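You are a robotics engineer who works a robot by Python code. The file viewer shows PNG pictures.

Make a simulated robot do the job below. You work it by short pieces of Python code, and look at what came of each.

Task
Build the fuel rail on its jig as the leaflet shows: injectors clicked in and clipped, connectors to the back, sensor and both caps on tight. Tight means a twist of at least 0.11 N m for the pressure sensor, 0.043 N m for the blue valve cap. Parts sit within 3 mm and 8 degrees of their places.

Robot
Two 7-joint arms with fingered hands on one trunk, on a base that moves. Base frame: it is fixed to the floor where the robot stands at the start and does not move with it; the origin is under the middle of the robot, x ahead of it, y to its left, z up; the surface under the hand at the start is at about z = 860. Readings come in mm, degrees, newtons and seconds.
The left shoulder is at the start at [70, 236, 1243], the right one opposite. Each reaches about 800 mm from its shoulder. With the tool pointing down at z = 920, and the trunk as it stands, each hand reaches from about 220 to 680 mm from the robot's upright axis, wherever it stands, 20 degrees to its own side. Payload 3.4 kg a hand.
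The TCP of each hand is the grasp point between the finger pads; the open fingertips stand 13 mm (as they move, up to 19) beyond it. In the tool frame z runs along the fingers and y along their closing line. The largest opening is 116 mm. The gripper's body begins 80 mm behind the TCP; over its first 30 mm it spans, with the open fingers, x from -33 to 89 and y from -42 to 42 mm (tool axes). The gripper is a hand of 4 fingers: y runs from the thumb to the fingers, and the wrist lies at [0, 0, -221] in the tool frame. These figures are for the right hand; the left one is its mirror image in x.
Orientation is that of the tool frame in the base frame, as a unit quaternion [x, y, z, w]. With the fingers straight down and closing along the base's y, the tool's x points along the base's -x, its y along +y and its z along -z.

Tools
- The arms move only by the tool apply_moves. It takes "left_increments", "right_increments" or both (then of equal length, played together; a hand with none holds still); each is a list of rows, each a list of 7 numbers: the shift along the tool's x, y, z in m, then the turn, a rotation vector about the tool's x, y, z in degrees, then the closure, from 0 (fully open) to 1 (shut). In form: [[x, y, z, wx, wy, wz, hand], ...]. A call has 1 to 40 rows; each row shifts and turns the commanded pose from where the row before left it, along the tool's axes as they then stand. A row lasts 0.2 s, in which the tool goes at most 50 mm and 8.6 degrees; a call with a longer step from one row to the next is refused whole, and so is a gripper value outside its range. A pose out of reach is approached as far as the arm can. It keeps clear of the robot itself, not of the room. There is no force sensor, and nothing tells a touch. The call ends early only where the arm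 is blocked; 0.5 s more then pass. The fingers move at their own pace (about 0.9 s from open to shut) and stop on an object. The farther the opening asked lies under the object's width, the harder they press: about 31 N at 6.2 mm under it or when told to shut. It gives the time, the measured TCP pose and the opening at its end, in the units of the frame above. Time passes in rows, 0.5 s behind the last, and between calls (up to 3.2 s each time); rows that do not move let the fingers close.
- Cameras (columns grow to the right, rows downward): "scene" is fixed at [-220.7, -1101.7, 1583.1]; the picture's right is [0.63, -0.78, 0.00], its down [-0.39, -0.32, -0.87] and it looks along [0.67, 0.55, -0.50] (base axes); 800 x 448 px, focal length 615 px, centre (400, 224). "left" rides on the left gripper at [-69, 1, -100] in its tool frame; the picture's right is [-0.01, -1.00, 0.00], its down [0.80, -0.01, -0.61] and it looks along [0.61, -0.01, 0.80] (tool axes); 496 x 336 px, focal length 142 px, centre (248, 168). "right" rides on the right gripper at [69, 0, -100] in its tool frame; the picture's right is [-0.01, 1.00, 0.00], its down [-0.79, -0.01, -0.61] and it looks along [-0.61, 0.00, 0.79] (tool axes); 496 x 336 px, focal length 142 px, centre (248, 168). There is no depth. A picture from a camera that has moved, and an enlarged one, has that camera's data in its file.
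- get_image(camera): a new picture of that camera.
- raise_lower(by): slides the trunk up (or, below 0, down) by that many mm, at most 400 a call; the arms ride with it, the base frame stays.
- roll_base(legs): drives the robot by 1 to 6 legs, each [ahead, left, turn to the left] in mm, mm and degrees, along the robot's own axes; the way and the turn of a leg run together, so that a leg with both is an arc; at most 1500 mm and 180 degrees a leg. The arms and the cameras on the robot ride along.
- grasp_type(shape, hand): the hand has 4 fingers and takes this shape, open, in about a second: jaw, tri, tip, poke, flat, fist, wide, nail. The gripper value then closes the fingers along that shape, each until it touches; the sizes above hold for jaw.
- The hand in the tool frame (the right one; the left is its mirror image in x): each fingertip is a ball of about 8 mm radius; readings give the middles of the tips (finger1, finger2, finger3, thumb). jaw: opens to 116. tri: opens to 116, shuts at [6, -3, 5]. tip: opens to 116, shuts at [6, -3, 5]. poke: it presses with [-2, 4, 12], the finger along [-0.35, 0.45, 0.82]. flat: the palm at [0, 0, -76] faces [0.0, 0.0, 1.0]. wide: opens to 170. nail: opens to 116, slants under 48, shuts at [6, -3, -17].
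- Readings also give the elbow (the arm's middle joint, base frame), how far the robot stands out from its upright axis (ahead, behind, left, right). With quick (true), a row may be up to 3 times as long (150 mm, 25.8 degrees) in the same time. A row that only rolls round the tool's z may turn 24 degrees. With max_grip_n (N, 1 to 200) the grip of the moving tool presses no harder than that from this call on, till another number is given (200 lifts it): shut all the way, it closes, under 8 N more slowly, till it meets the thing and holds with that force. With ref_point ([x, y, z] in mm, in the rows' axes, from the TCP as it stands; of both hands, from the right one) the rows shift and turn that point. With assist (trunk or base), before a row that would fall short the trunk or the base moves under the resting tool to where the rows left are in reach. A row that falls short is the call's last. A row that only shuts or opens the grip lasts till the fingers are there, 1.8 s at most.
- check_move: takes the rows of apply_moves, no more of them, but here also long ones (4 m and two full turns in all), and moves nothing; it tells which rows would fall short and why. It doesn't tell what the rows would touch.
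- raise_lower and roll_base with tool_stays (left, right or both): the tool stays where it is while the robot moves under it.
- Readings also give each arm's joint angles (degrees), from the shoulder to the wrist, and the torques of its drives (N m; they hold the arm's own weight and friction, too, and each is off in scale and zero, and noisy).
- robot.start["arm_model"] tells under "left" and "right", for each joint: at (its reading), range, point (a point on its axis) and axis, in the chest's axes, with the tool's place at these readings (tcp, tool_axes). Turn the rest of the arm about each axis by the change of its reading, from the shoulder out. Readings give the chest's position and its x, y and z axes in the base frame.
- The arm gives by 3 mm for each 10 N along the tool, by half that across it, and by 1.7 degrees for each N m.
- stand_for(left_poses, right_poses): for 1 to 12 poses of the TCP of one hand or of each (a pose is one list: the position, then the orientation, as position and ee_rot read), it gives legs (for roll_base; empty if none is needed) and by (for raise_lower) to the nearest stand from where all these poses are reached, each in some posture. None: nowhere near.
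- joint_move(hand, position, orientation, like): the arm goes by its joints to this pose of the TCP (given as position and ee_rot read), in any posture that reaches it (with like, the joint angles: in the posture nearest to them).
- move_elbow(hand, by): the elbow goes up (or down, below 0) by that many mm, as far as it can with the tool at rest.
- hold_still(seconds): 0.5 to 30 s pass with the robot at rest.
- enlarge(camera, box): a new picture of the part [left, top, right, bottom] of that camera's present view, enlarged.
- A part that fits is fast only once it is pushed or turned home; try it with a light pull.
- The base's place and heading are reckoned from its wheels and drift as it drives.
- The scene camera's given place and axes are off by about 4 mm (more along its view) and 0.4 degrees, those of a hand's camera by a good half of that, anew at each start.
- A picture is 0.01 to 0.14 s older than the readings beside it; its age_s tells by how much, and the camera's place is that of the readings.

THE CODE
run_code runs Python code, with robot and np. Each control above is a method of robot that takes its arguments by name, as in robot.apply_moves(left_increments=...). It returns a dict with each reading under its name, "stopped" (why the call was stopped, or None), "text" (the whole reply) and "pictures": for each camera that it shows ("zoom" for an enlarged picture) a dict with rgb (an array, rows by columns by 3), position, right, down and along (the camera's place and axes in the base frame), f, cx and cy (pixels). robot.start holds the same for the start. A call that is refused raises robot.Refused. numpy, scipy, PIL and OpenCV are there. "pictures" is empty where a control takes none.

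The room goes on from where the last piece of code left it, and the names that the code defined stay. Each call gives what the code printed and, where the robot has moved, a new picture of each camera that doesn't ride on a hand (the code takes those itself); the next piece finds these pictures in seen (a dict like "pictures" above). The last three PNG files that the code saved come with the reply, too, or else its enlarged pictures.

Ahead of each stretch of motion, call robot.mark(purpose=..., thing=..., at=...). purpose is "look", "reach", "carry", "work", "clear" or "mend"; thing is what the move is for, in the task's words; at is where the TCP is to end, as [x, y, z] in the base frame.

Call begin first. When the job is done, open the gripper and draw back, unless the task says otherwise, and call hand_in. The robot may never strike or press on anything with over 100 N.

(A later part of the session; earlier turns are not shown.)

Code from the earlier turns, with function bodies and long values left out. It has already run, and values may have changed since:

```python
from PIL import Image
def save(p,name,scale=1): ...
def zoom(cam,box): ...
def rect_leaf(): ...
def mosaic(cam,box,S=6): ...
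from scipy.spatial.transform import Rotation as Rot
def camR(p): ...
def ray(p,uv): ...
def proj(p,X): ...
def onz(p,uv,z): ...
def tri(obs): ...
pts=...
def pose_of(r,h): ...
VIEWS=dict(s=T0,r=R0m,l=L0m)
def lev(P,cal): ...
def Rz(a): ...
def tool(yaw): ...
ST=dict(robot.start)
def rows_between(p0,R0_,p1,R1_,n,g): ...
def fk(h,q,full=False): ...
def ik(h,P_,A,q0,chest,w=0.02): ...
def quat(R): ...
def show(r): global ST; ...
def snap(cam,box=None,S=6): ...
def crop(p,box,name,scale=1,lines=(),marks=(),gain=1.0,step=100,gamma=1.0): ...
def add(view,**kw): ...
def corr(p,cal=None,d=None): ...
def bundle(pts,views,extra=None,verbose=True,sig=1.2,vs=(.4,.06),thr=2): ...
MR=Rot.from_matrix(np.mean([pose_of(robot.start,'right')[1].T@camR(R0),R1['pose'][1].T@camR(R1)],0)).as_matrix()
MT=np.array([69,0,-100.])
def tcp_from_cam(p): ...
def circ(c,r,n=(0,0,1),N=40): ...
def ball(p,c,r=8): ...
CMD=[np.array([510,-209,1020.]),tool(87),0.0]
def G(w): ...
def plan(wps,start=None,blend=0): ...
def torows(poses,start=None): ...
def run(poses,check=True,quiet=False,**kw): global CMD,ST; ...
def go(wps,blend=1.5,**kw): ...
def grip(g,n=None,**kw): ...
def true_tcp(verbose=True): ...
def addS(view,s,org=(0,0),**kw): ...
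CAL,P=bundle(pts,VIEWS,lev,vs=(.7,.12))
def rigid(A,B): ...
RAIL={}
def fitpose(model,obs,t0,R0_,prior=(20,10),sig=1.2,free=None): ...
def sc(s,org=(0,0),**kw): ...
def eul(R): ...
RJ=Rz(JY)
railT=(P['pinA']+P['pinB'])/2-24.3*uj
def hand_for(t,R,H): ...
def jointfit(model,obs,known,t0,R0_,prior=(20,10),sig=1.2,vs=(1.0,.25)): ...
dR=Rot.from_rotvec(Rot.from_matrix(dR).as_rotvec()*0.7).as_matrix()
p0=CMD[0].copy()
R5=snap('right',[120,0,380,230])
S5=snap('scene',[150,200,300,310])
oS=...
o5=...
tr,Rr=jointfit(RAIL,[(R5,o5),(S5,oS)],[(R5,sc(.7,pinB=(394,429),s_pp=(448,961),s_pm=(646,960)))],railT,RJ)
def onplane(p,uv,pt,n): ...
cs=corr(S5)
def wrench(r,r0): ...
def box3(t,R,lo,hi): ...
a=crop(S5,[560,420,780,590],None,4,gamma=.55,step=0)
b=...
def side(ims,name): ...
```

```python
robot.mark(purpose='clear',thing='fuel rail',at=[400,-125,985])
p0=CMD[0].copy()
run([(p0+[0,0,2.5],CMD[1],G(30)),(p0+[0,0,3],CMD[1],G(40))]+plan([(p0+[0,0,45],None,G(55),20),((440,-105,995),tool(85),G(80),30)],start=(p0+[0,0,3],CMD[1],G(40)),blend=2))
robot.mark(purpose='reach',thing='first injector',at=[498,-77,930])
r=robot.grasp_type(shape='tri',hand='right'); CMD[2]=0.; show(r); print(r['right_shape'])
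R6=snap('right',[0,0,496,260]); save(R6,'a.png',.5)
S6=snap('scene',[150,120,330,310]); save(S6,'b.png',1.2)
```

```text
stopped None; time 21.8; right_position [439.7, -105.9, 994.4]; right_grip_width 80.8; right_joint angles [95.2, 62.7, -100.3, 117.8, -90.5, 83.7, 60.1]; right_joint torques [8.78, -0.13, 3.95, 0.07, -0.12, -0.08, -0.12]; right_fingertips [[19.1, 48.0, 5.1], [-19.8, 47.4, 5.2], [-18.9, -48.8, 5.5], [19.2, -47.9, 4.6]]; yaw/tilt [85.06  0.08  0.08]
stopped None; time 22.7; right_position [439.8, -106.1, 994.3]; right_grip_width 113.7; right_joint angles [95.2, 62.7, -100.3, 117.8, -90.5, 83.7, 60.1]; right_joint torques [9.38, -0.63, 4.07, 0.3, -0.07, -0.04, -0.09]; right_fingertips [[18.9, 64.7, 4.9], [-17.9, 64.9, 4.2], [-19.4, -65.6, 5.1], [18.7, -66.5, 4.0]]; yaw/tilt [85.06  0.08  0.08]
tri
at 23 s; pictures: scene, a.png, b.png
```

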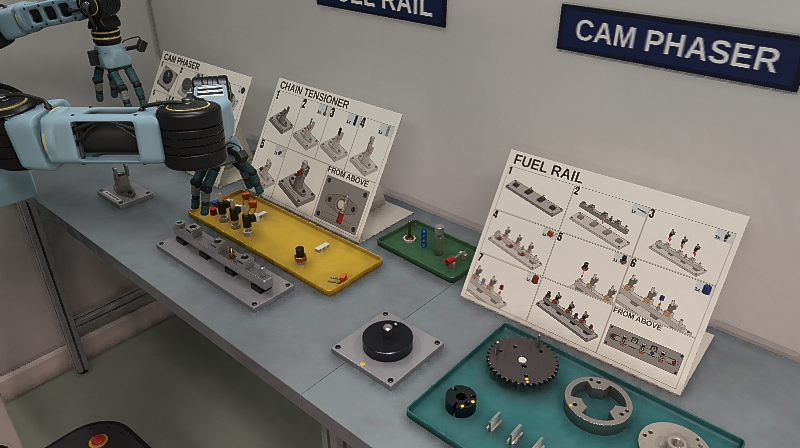

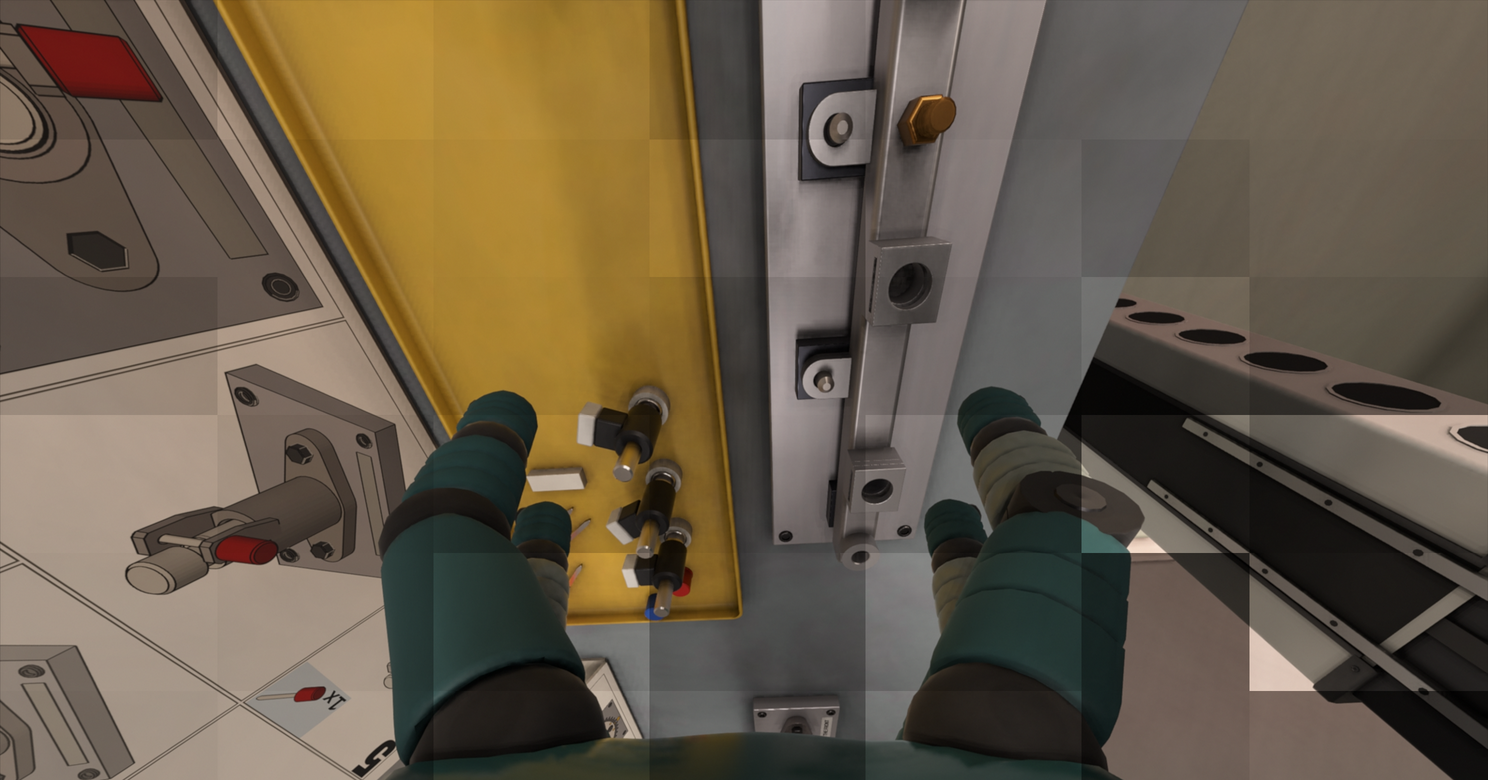

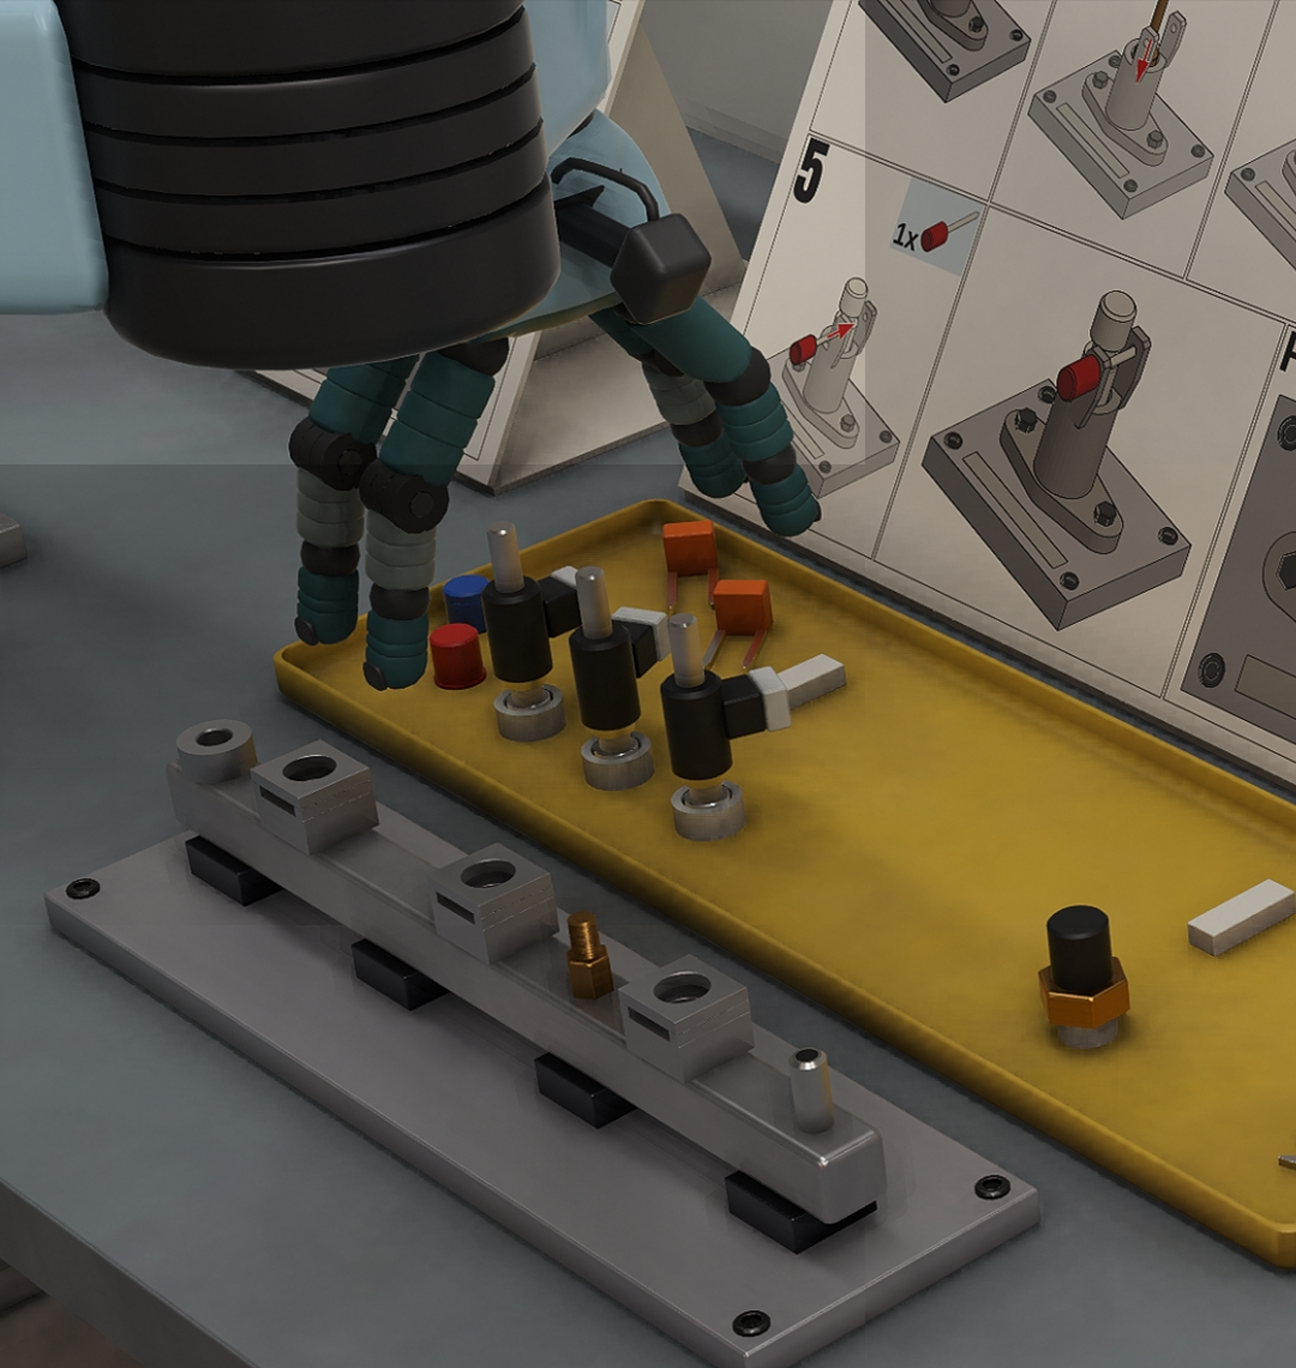

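```python
side([crop(R6,[1120,740,1440,1260],None,2.5,gamma=.7,step=50),crop(R6,[1520,150,1940,1170],None,1.3,gamma=.8,step=50)],'a.png')
crop(S6,[340,420,720,720],'b.png',4,gamma=.6,step=20)
```

```text
at 23 s; pictures: a.png, b.png
```

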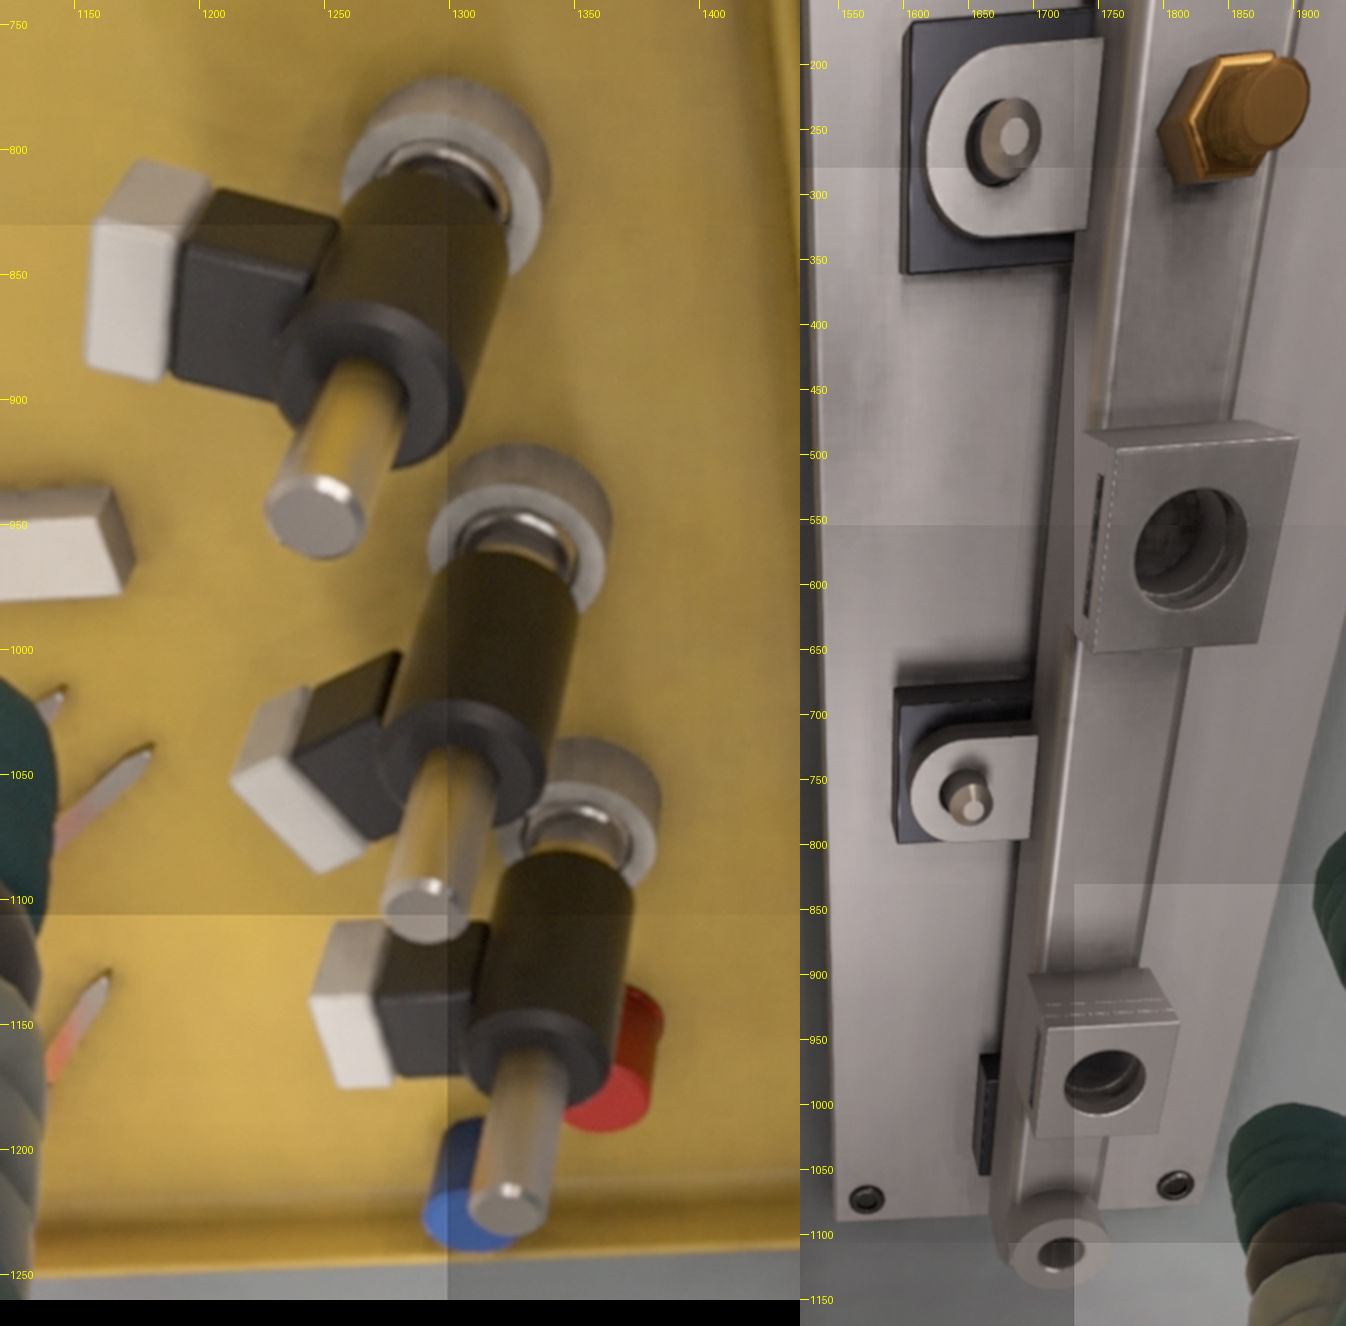

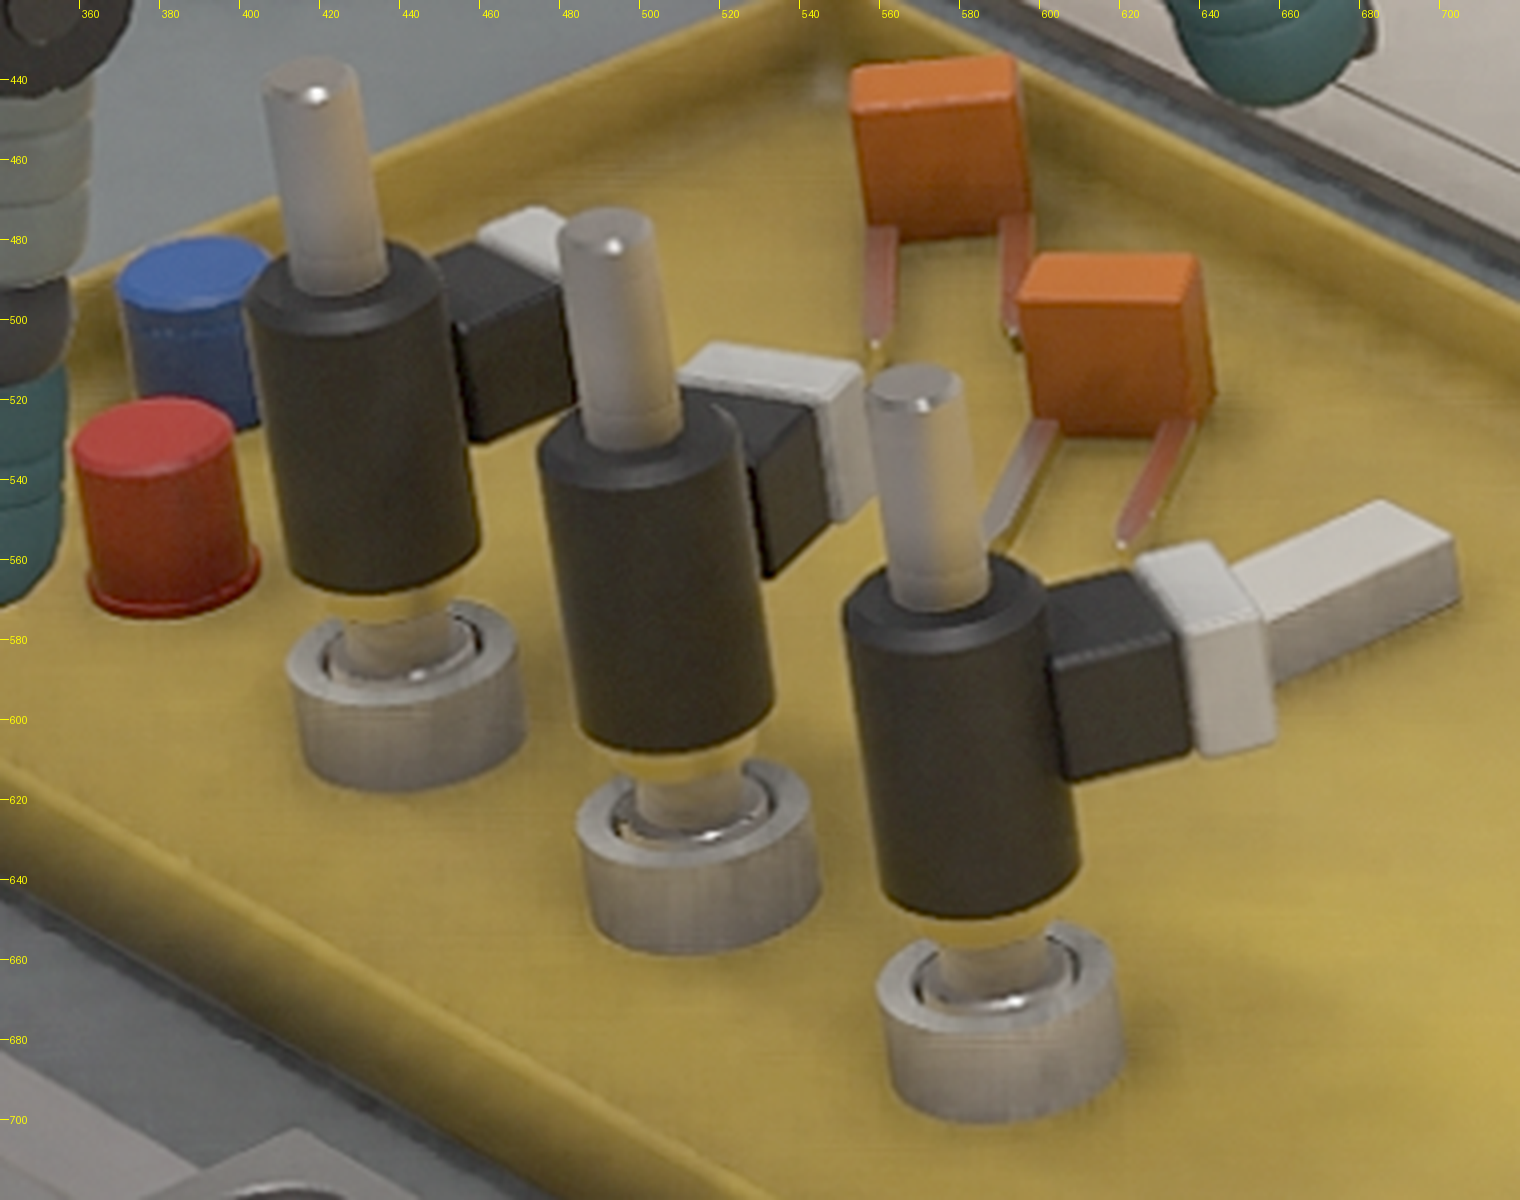

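```python
VIEWS['R6']=R6; VIEWS['S6']=S6
addS('S6',4,(340,420),I3=(913,384),I2=(605,226),I1=(309,76),w3ip=(1135,553),w3op=(1211,541),w3om=(1261,613),w3im=(1184,628),w2ip=(677,372),w2op=(714,342),w2om=(863,365),w2im=(828,397),w1ip=(478,230),w1op=(537,206))
addS('R6',2.5,(1120,740),I3=(315,522),I2=(426,917),I1=(507,1215),w3om=(93,218),w3op=(84,365),w3ip=(165,383),w3im=(180,235),w2om=(229,778),w2op=(320,874),w2ip=(369,851),w2im=(282,757),w1om=(309,996),w1op=(337,1089),w1ip=(394,1088),w1im=(370,994))
add('l',w1op=(426,239),w1om=(483,242),w1im=(474,280),w1ip=(414,281),w3op=(808,259),w3om=(851,289),w3im=(827,320),w3ip=(785,291))
o=(1520-800/1.3,150)
addS('R6',1.3,o,pinB=(1014,135),pinA=(973,810),Jvalve=(1276,102),Jcup2=(1191,550),Jcup1=(1105,1084),Jboss=(1061,1253),s_pp=(867,1198),s_pm=(1175,1184),Jc2pm=(1117,448),Jc2mm=(1299,438),Jc2pp=(1094,652),Jc2mp=(1258,642),Jc1pm=(1046,1029),Jc1mm=(1180,1021),Jc1pp=(1036,1138),Jc1mp=(1160,1133))
addS('S6',1.2,Jcup1=(309,768),Jcup2=(488,873),Jboss=(213,737),Jvalve=(582,918),Jc1mp=(249,772),Jc1pp=(320,740),Jc1pm=(371,767),Jc1mm=(301,800),Jc2mp=(427,876),Jc2pp=(498,843),Jc2pm=(551,871),Jc2mm=(481,904),s_pm=(82,887),s_mp=(992,1186),s_mm=(751,1322))
CAL,P=bundle(pts,VIEWS,lev,vs=(.7,.12),thr=2.5)
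for k in P:
    if k[0] in 'IJ' or k[:3]=='pin': print(k,P[k])
for i in '123':
    c=np.mean([P['w'+i+s] for s in('ip','im','op','om')],0)-P['I'+i]; e=P['w'+i+'op']+P['w'+i+'ip']-P['w'+i+'om']-P['w'+i+'im']
    print(i,c,np.hypot(*c[:2]),np.degrees(np.arctan2(c[1],c[0])),np.degrees(np.arctan2(e[1],e[0]))-90,np.linalg.norm(e)/2)
def zon(p,uv,xy):
    o,d=ray(p,uv); t=((np.array(xy[:2])-o[:2])@d[:2])/(d[:2]@d[:2]); X=o+t*d; return X[2],np.cross(np.r_[d[:2]/np.linalg.norm(d[:2]),0],np.r_[np.array(xy[:2])-X[:2],0])[2]
cs=corr(S6)
for n,uv in sc(4,(340,420),bt=(944,595),bb=(980,868),rt=(996,977),rb=(1007,1068)).items(): print(n,zon(cs,uv,P['I3']))
```

```text
{'scene': array([ 1.07,  2.1 , -0.88,  0.17,  0.11,  0.1 ]), 'right': array([-1.13,  0.36, -0.83, -0.18,  0.05,  0.03]), 'left': array([-1.89, -0.13,  0.54,  0.06, -0.08,  0.01]), 'old': array([-0.05, -0.79,  0.06])}
{'r': array([ 0.06, -0.22, -0.22, -0.02,  0.04,  0.03]), 'l': array([-0.06,  0.18, -0.34, -0.01, -0.04, -0.04]), 'R1': array([ 0.31,  0.62,  0.73,  0.06, -0.02, -0.05]), 'L1': array([0.05, 0.13, 0.28, 0.03, 0.01, 0.02]), 'R2': array([-0.69, -0.04,  0.32,  0.09, -0.02,  0.03]), 'R6': array([ 0.28, -0.62, -0.73, -0.03,  0.08, -0.  ])}
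pinA [403.4 -92.9 901.8] {'R1': [-0.5, 3.2]}
pinB [ 400.2 -184.3  902.1] {'L1': [0.3, 2.6]}
c3pp [ 556.  -287.9  915. ] {'s': [-2.8, 0.8]}
pinA [403.4  -92.93 901.84]
pinB [ 400.24 -184.32  902.12]
I1 [501.48  19.24 937.93]
I2 [499.48 -28.65 937.91]
I3 [497.73 -76.47 937.87]
Jvalve [ 376.74 -182.91  929.94]
Jcup2 [ 378.47 -137.54  926.26]
Jcup1 [381.79 -46.61 926.19]
Jboss [383.9    8.23 915.93]
Jc2pm [ 389.97 -150.9   926.67]
Jc2mm [ 366.55 -149.76  926.57]
Jc2pp [ 390.59 -125.27  926.  ]
Jc2mp [ 367.   -124.24  925.7 ]
Jc1pm [393.63 -60.27 926.27]
Jc1mm [369.64 -59.46 925.83]
Jc1pp [393.92 -34.61 926.03]
Jc1mp [369.9  -33.27 925.56]
1 [ 23.34  -1.32 -27.33] 23.372656131131468 -3.246659033062999 -0.8225187228704414 16.18964139172126
2 [ 21.44   8.38 -26.8 ] 23.025570856840307 21.355564938298077 22.45523274728491 16.24284590989481
3 [ 21.85  -8.99 -27.52] 23.623364966875886 -22.355161748841887 -22.0949711188872 16.586567809606752
bt (np.float64(915.6790225058708), np.float64(-0.03014554179198687))
bb (np.float64(886.3321930813455), np.float64(-0.2972456448863823))
rt (np.float64(874.417428966094), np.float64(-0.2575243203811436))
rb (np.float64(864.427648520855), np.float64(-0.43934623638945397))
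at 23 s; pictures: none, as the robot has not moved
```

```python
OFF=np.array([-0.3,0.4,-0.8])
IY={'1':-2.2,'2':21.8,'3':-22.3}
Rt=tool(90+IY['3']); GP=np.array([6,-3,5.])
pi_=np.r_[P['I3'][:2],925.]-Rt@GP
robot.mark(purpose='reach',thing='first injector',at=list(pi_))
go([(pi_+[-5,-3,45]-OFF,Rt,G(34),25),(pi_+[0,0,26]-OFF,Rt,G(26),12)],blend=2); true_tcp()
R7=snap('right',[150,60,350,230]); save(R7,'a.png',1)
S7=snap('scene',[190,140,290,240]); save(S7,'b.png',2)
```

```text
stopped None; time 24.8; right_position [498.0, -70.2, 957.4]; right_grip_width 22.6; right_joint angles [91.0, 48.3, -102.1, 101.3, -91.5, 78.6, 75.3]; right_joint torques [11.09, 0.3, 4.22, 0.64, -0.09, -0.08, -0.1]; right_fingertips [[19.8, 15.0, 3.1], [-19.1, 15.3, 3.2], [-19.1, -15.7, 2.8], [19.9, -16.8, 4.1]]; yaw/tilt [67.82  0.06  0.1 ]
tcp [496.47 -70.   955.45] minus cmd [-1.06  0.18 -1.35] rot err [0.2  0.16 0.03]
at 25 s; pictures: scene, a.png, b.png
```

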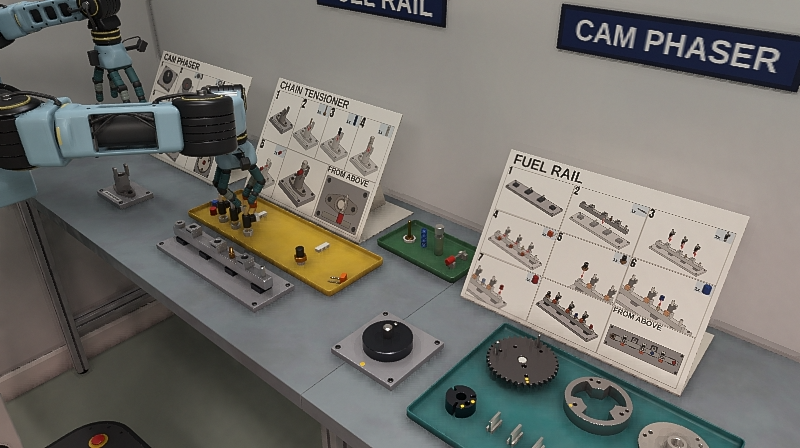

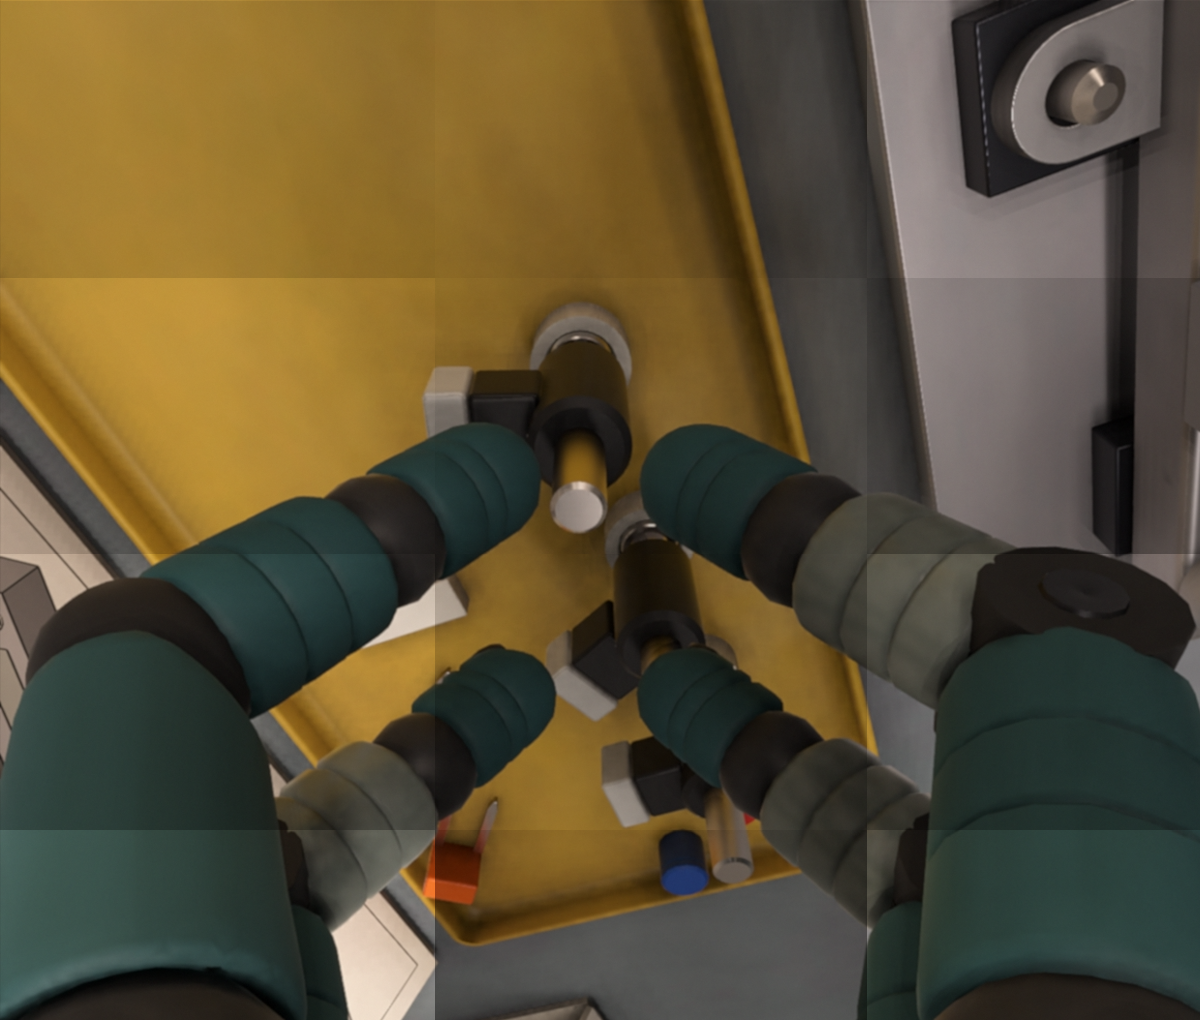

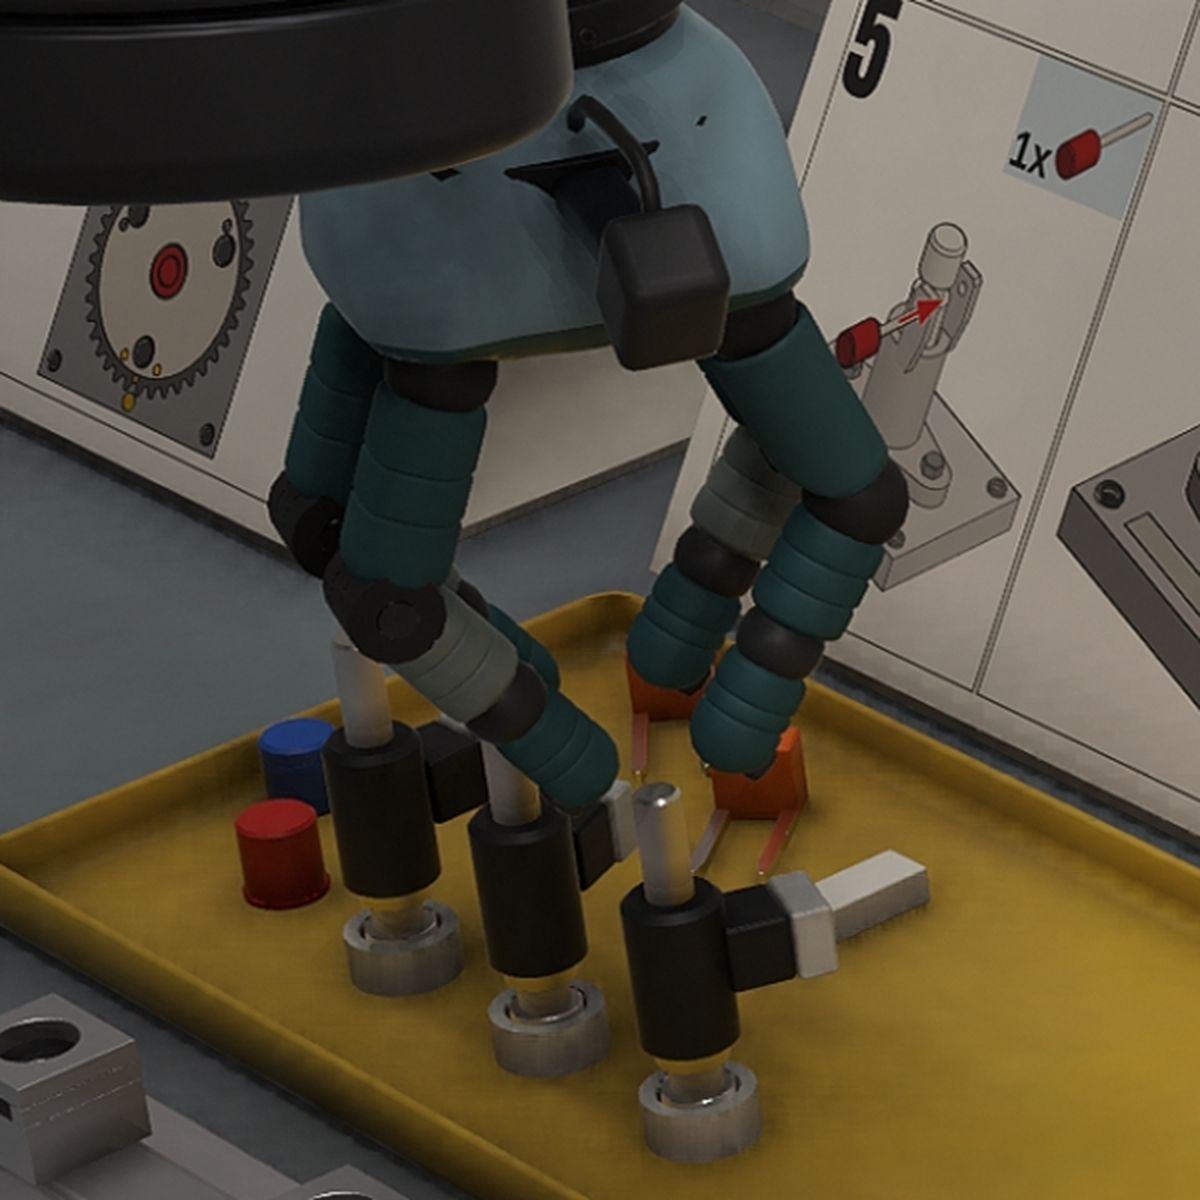

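```python
def GT(gap): return float(np.clip((115-gap)/128.,0,1))
GP=np.array([19.6,-0.6,3.8])
Rt=tool(90+IY['1'])
pi_=np.r_[P['I1'][:2],925.]-Rt@GP
robot.mark(purpose='reach',thing='first injector',at=list(pi_))
go([(CMD[0]+[0,20,10],None,None,25),(pi_+[0,-15,38]-OFF,Rt,GT(21),28),(pi_+[0,0,28]-OFF,Rt,GT(21),15),(pi_+[0,0,12]-OFF,Rt,GT(21),10)],blend=1.5); true_tcp()
R8=snap('right',[150,60,350,230]); save(R8,'a.png',1)
```

```text
stopped None; time 27.1; right_position [501.8, 39.4, 941.2]; right_grip_width 30.7; right_joint angles [87.8, 29.2, -100.6, 92.4, -92.3, 78.5, 66.0]; right_joint torques [12.02, 0.37, 4.05, 0.66, -0.14, -0.12, -0.06]; right_fingertips [[18.5, 22.7, 3.2], [-19.0, 22.8, 5.0], [-19.5, -22.5, 4.7], [19.0, -23.0, 3.9]]; yaw/tilt [87.65  0.41 -0.07]
tcp [501.83  38.93 942.3 ] minus cmd [-0.11  0.48  0.7 ] rot err [-0.07  0.39 -0.04]
at 27 s; pictures: scene, a.png
```

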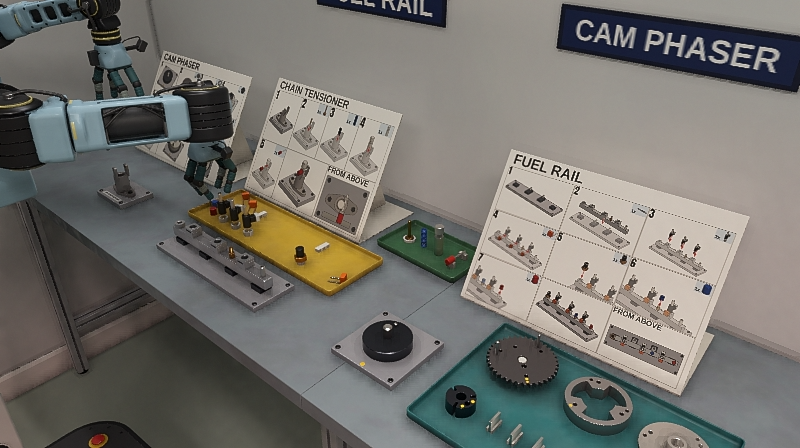

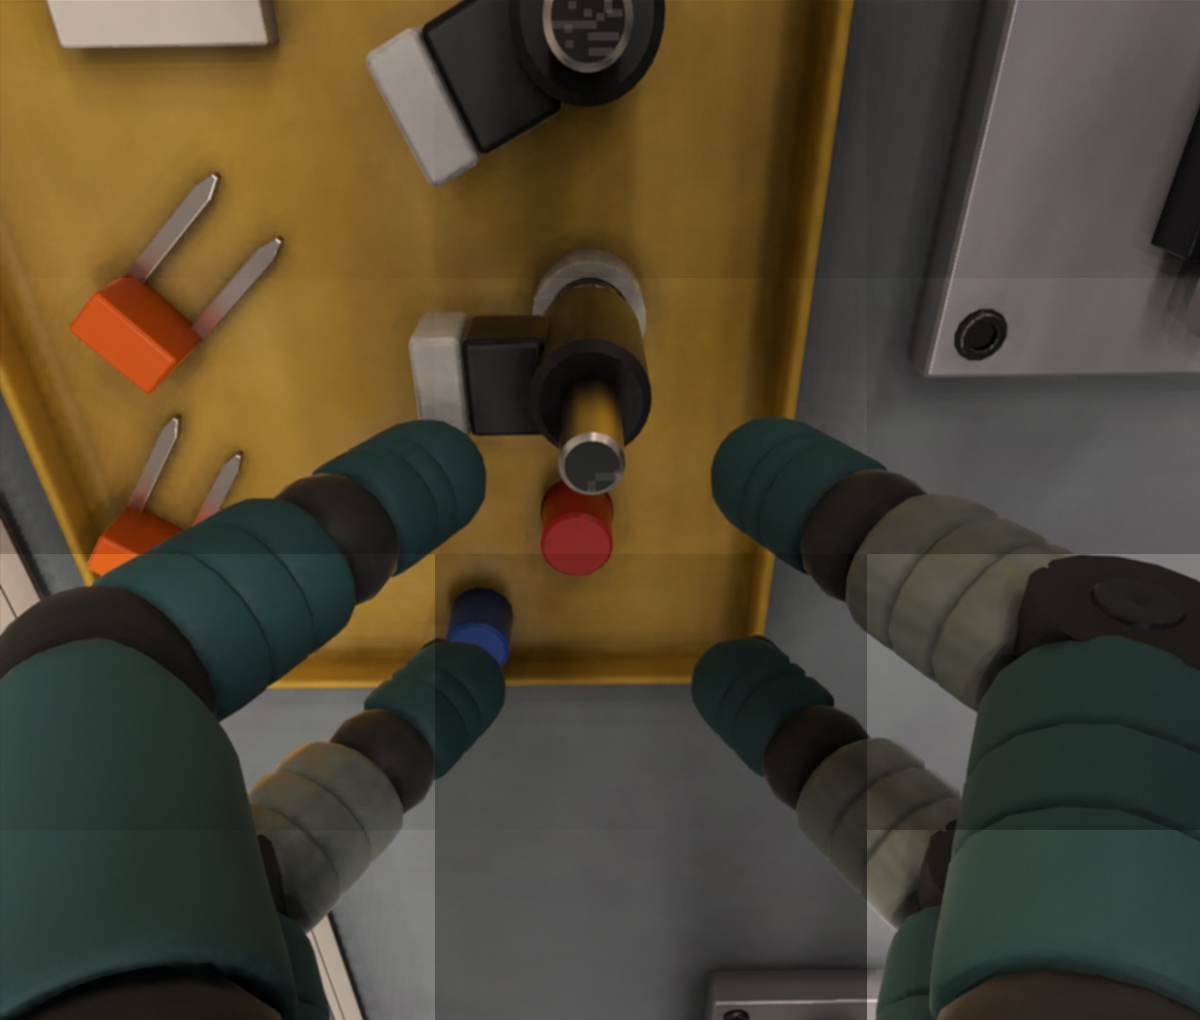

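```python
def toolcam(p):
    """the same picture, with the camera given in the tool frame"""
    q=dict(p); c=CAL['right']; R=MR@Rot.from_rotvec(np.radians(c[3:])).as_matrix()
    q['position']=MT+MR@c[:3]; q['right'],q['down'],q['along']=R.T; q.pop('name',None); return q
tc=toolcam(R8)
tp,tR=tcp_from_cam(R8)
zt=(tR.T@(P['I1']-tp)); print('by map',zt)
X=onz(tc,(592,465),zt[2]); print('by picture',X, 'body top',onz(tc,(590,398),zt[2]+22.2))
print('tips',onz(tc,(424,482),4),onz(tc,(773,480),4))
```

```text
by map [19.68 -0.46  4.4 ]
by picture [19.23 -0.86  4.4 ] body top [19.85 -1.06 26.6 ]
tips [ 17.12 -23.55   4.  ] [17.03 23.53  4.  ]
at 27 s; pictures: none, as the robot has not moved
```

```python
p1=CMD[0]+CMD[1]@np.array([0.1,-0.5,12.7])
go([(p1,None,G(20),6)],blend=1)
r=grip(1.0,n=30)
R9=snap('right',[200,80,300,180]); 
robot.mark(purpose='carry',thing='first injector',at=[382,-27,970])
go([(p1+[0,0,14],None,None,6),(p1+[0,0,40],None,None,18)],blend=1)
R10=snap('right',[200,80,300,180]); side([crop(R9,[0,0,600,600],None,1.3),crop(R10,[0,0,600,600],None,1.3)],'a.png')
S10=snap('scene',[190,150,290,230]); save(S10,'b.png',2)
```

```text
stopped None; time 28.3; right_position [502.7, 38.9, 928.8]; right_grip_width 19.5; right_joint angles [86.5, 28.8, -101.3, 91.5, -93.3, 77.2, 65.8]; right_joint torques [11.89, -0.48, 4.07, 0.52, -0.17, -0.1, -0.05]; right_fingertips [[18.0, 17.3, 4.4], [-18.5, 16.7, 5.3], [-19.1, -17.9, 4.8], [18.8, -18.2, 5.1]]; yaw/tilt [87.73  0.24 -0.08]
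stopped None; time 29.7; right_position [502.6, 39.1, 928.4]; right_grip_width 3.1; right_joint angles [86.5, 28.8, -101.3, 91.5, -93.4, 77.2, 65.8]; right_joint torques [12.56, 0.35, 4.38, 0.69, -0.05, -0.04, -0.06]; right_fingertips [[18.2, 8.8, 5.0], [-18.5, 4.1, 3.1], [-19.5, -5.6, 2.7], [18.8, -8.2, 2.3]]; yaw/tilt [87.73  0.24 -0.08]
stopped None; time 31.3; right_position [502.7, 38.7, 968.3]; right_grip_width 0.3; right_joint angles [90.0, 29.9, -98.8, 93.4, -90.4, 81.4, 66.0]; right_joint torques [12.78, -0.52, 4.52, 0.47, 0.01, 0.04, -0.04]; right_fingertips [[18.9, 5.1, 4.8], [-19.2, 5.2, 5.1], [-18.6, -5.2, 5.4], [18.5, -4.1, 3.0]]; yaw/tilt [87.73  0.24 -0.08]
at 31 s; pictures: scene, a.png, b.png
```

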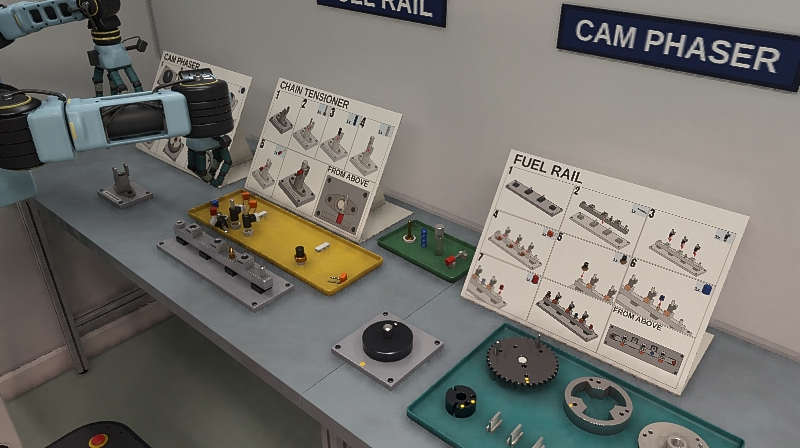

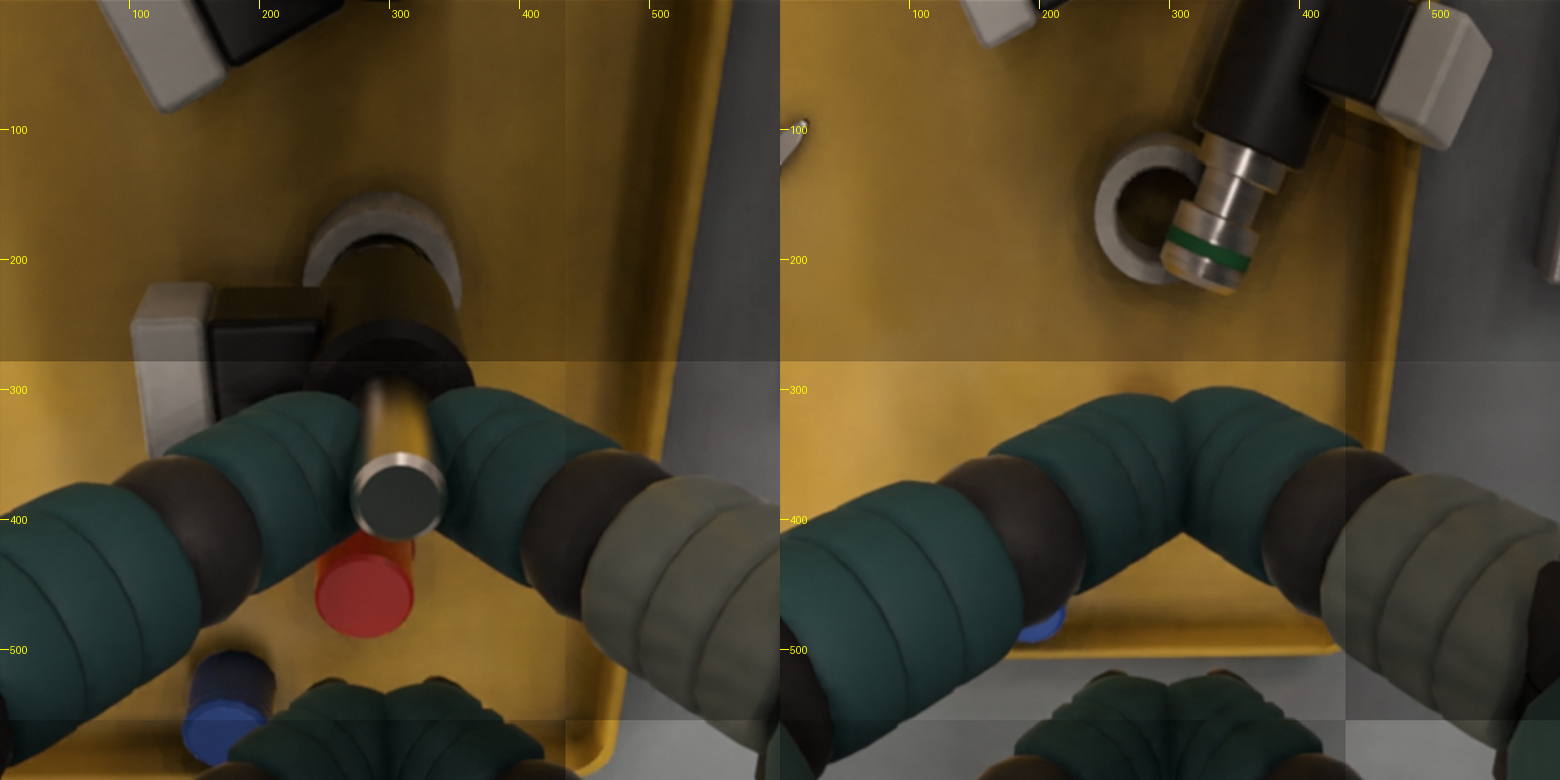

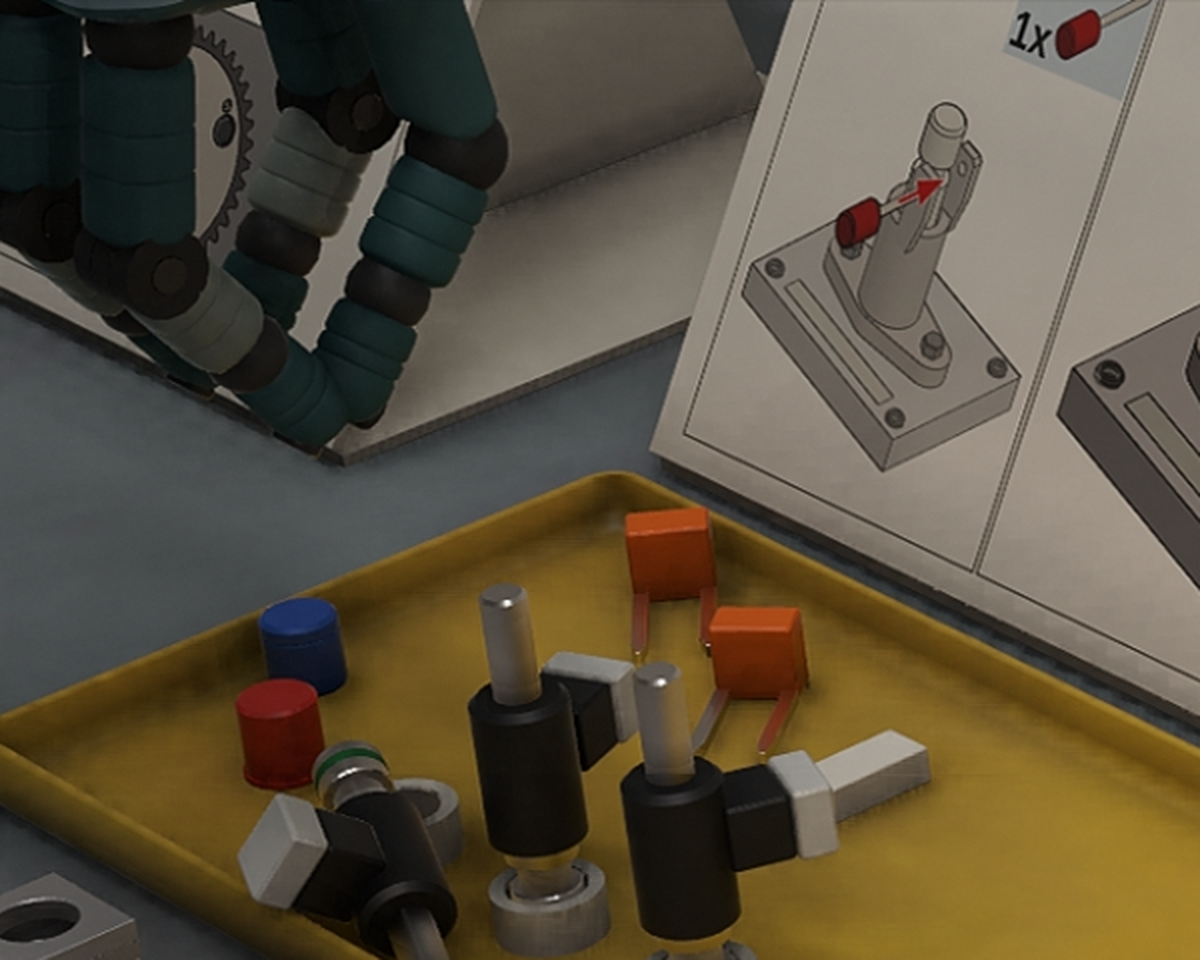

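```python
R11=snap('right',[150,0,380,170]); save(R11,'a.png',1)
S11=snap('scene',[180,180,280,255]); save(S11,'b.png',2.2)
L11=snap('left',[300,0,496,110]); save(L11,'c.png',1)
```

```text
at 31 s; pictures: a.png, b.png, c.png
```

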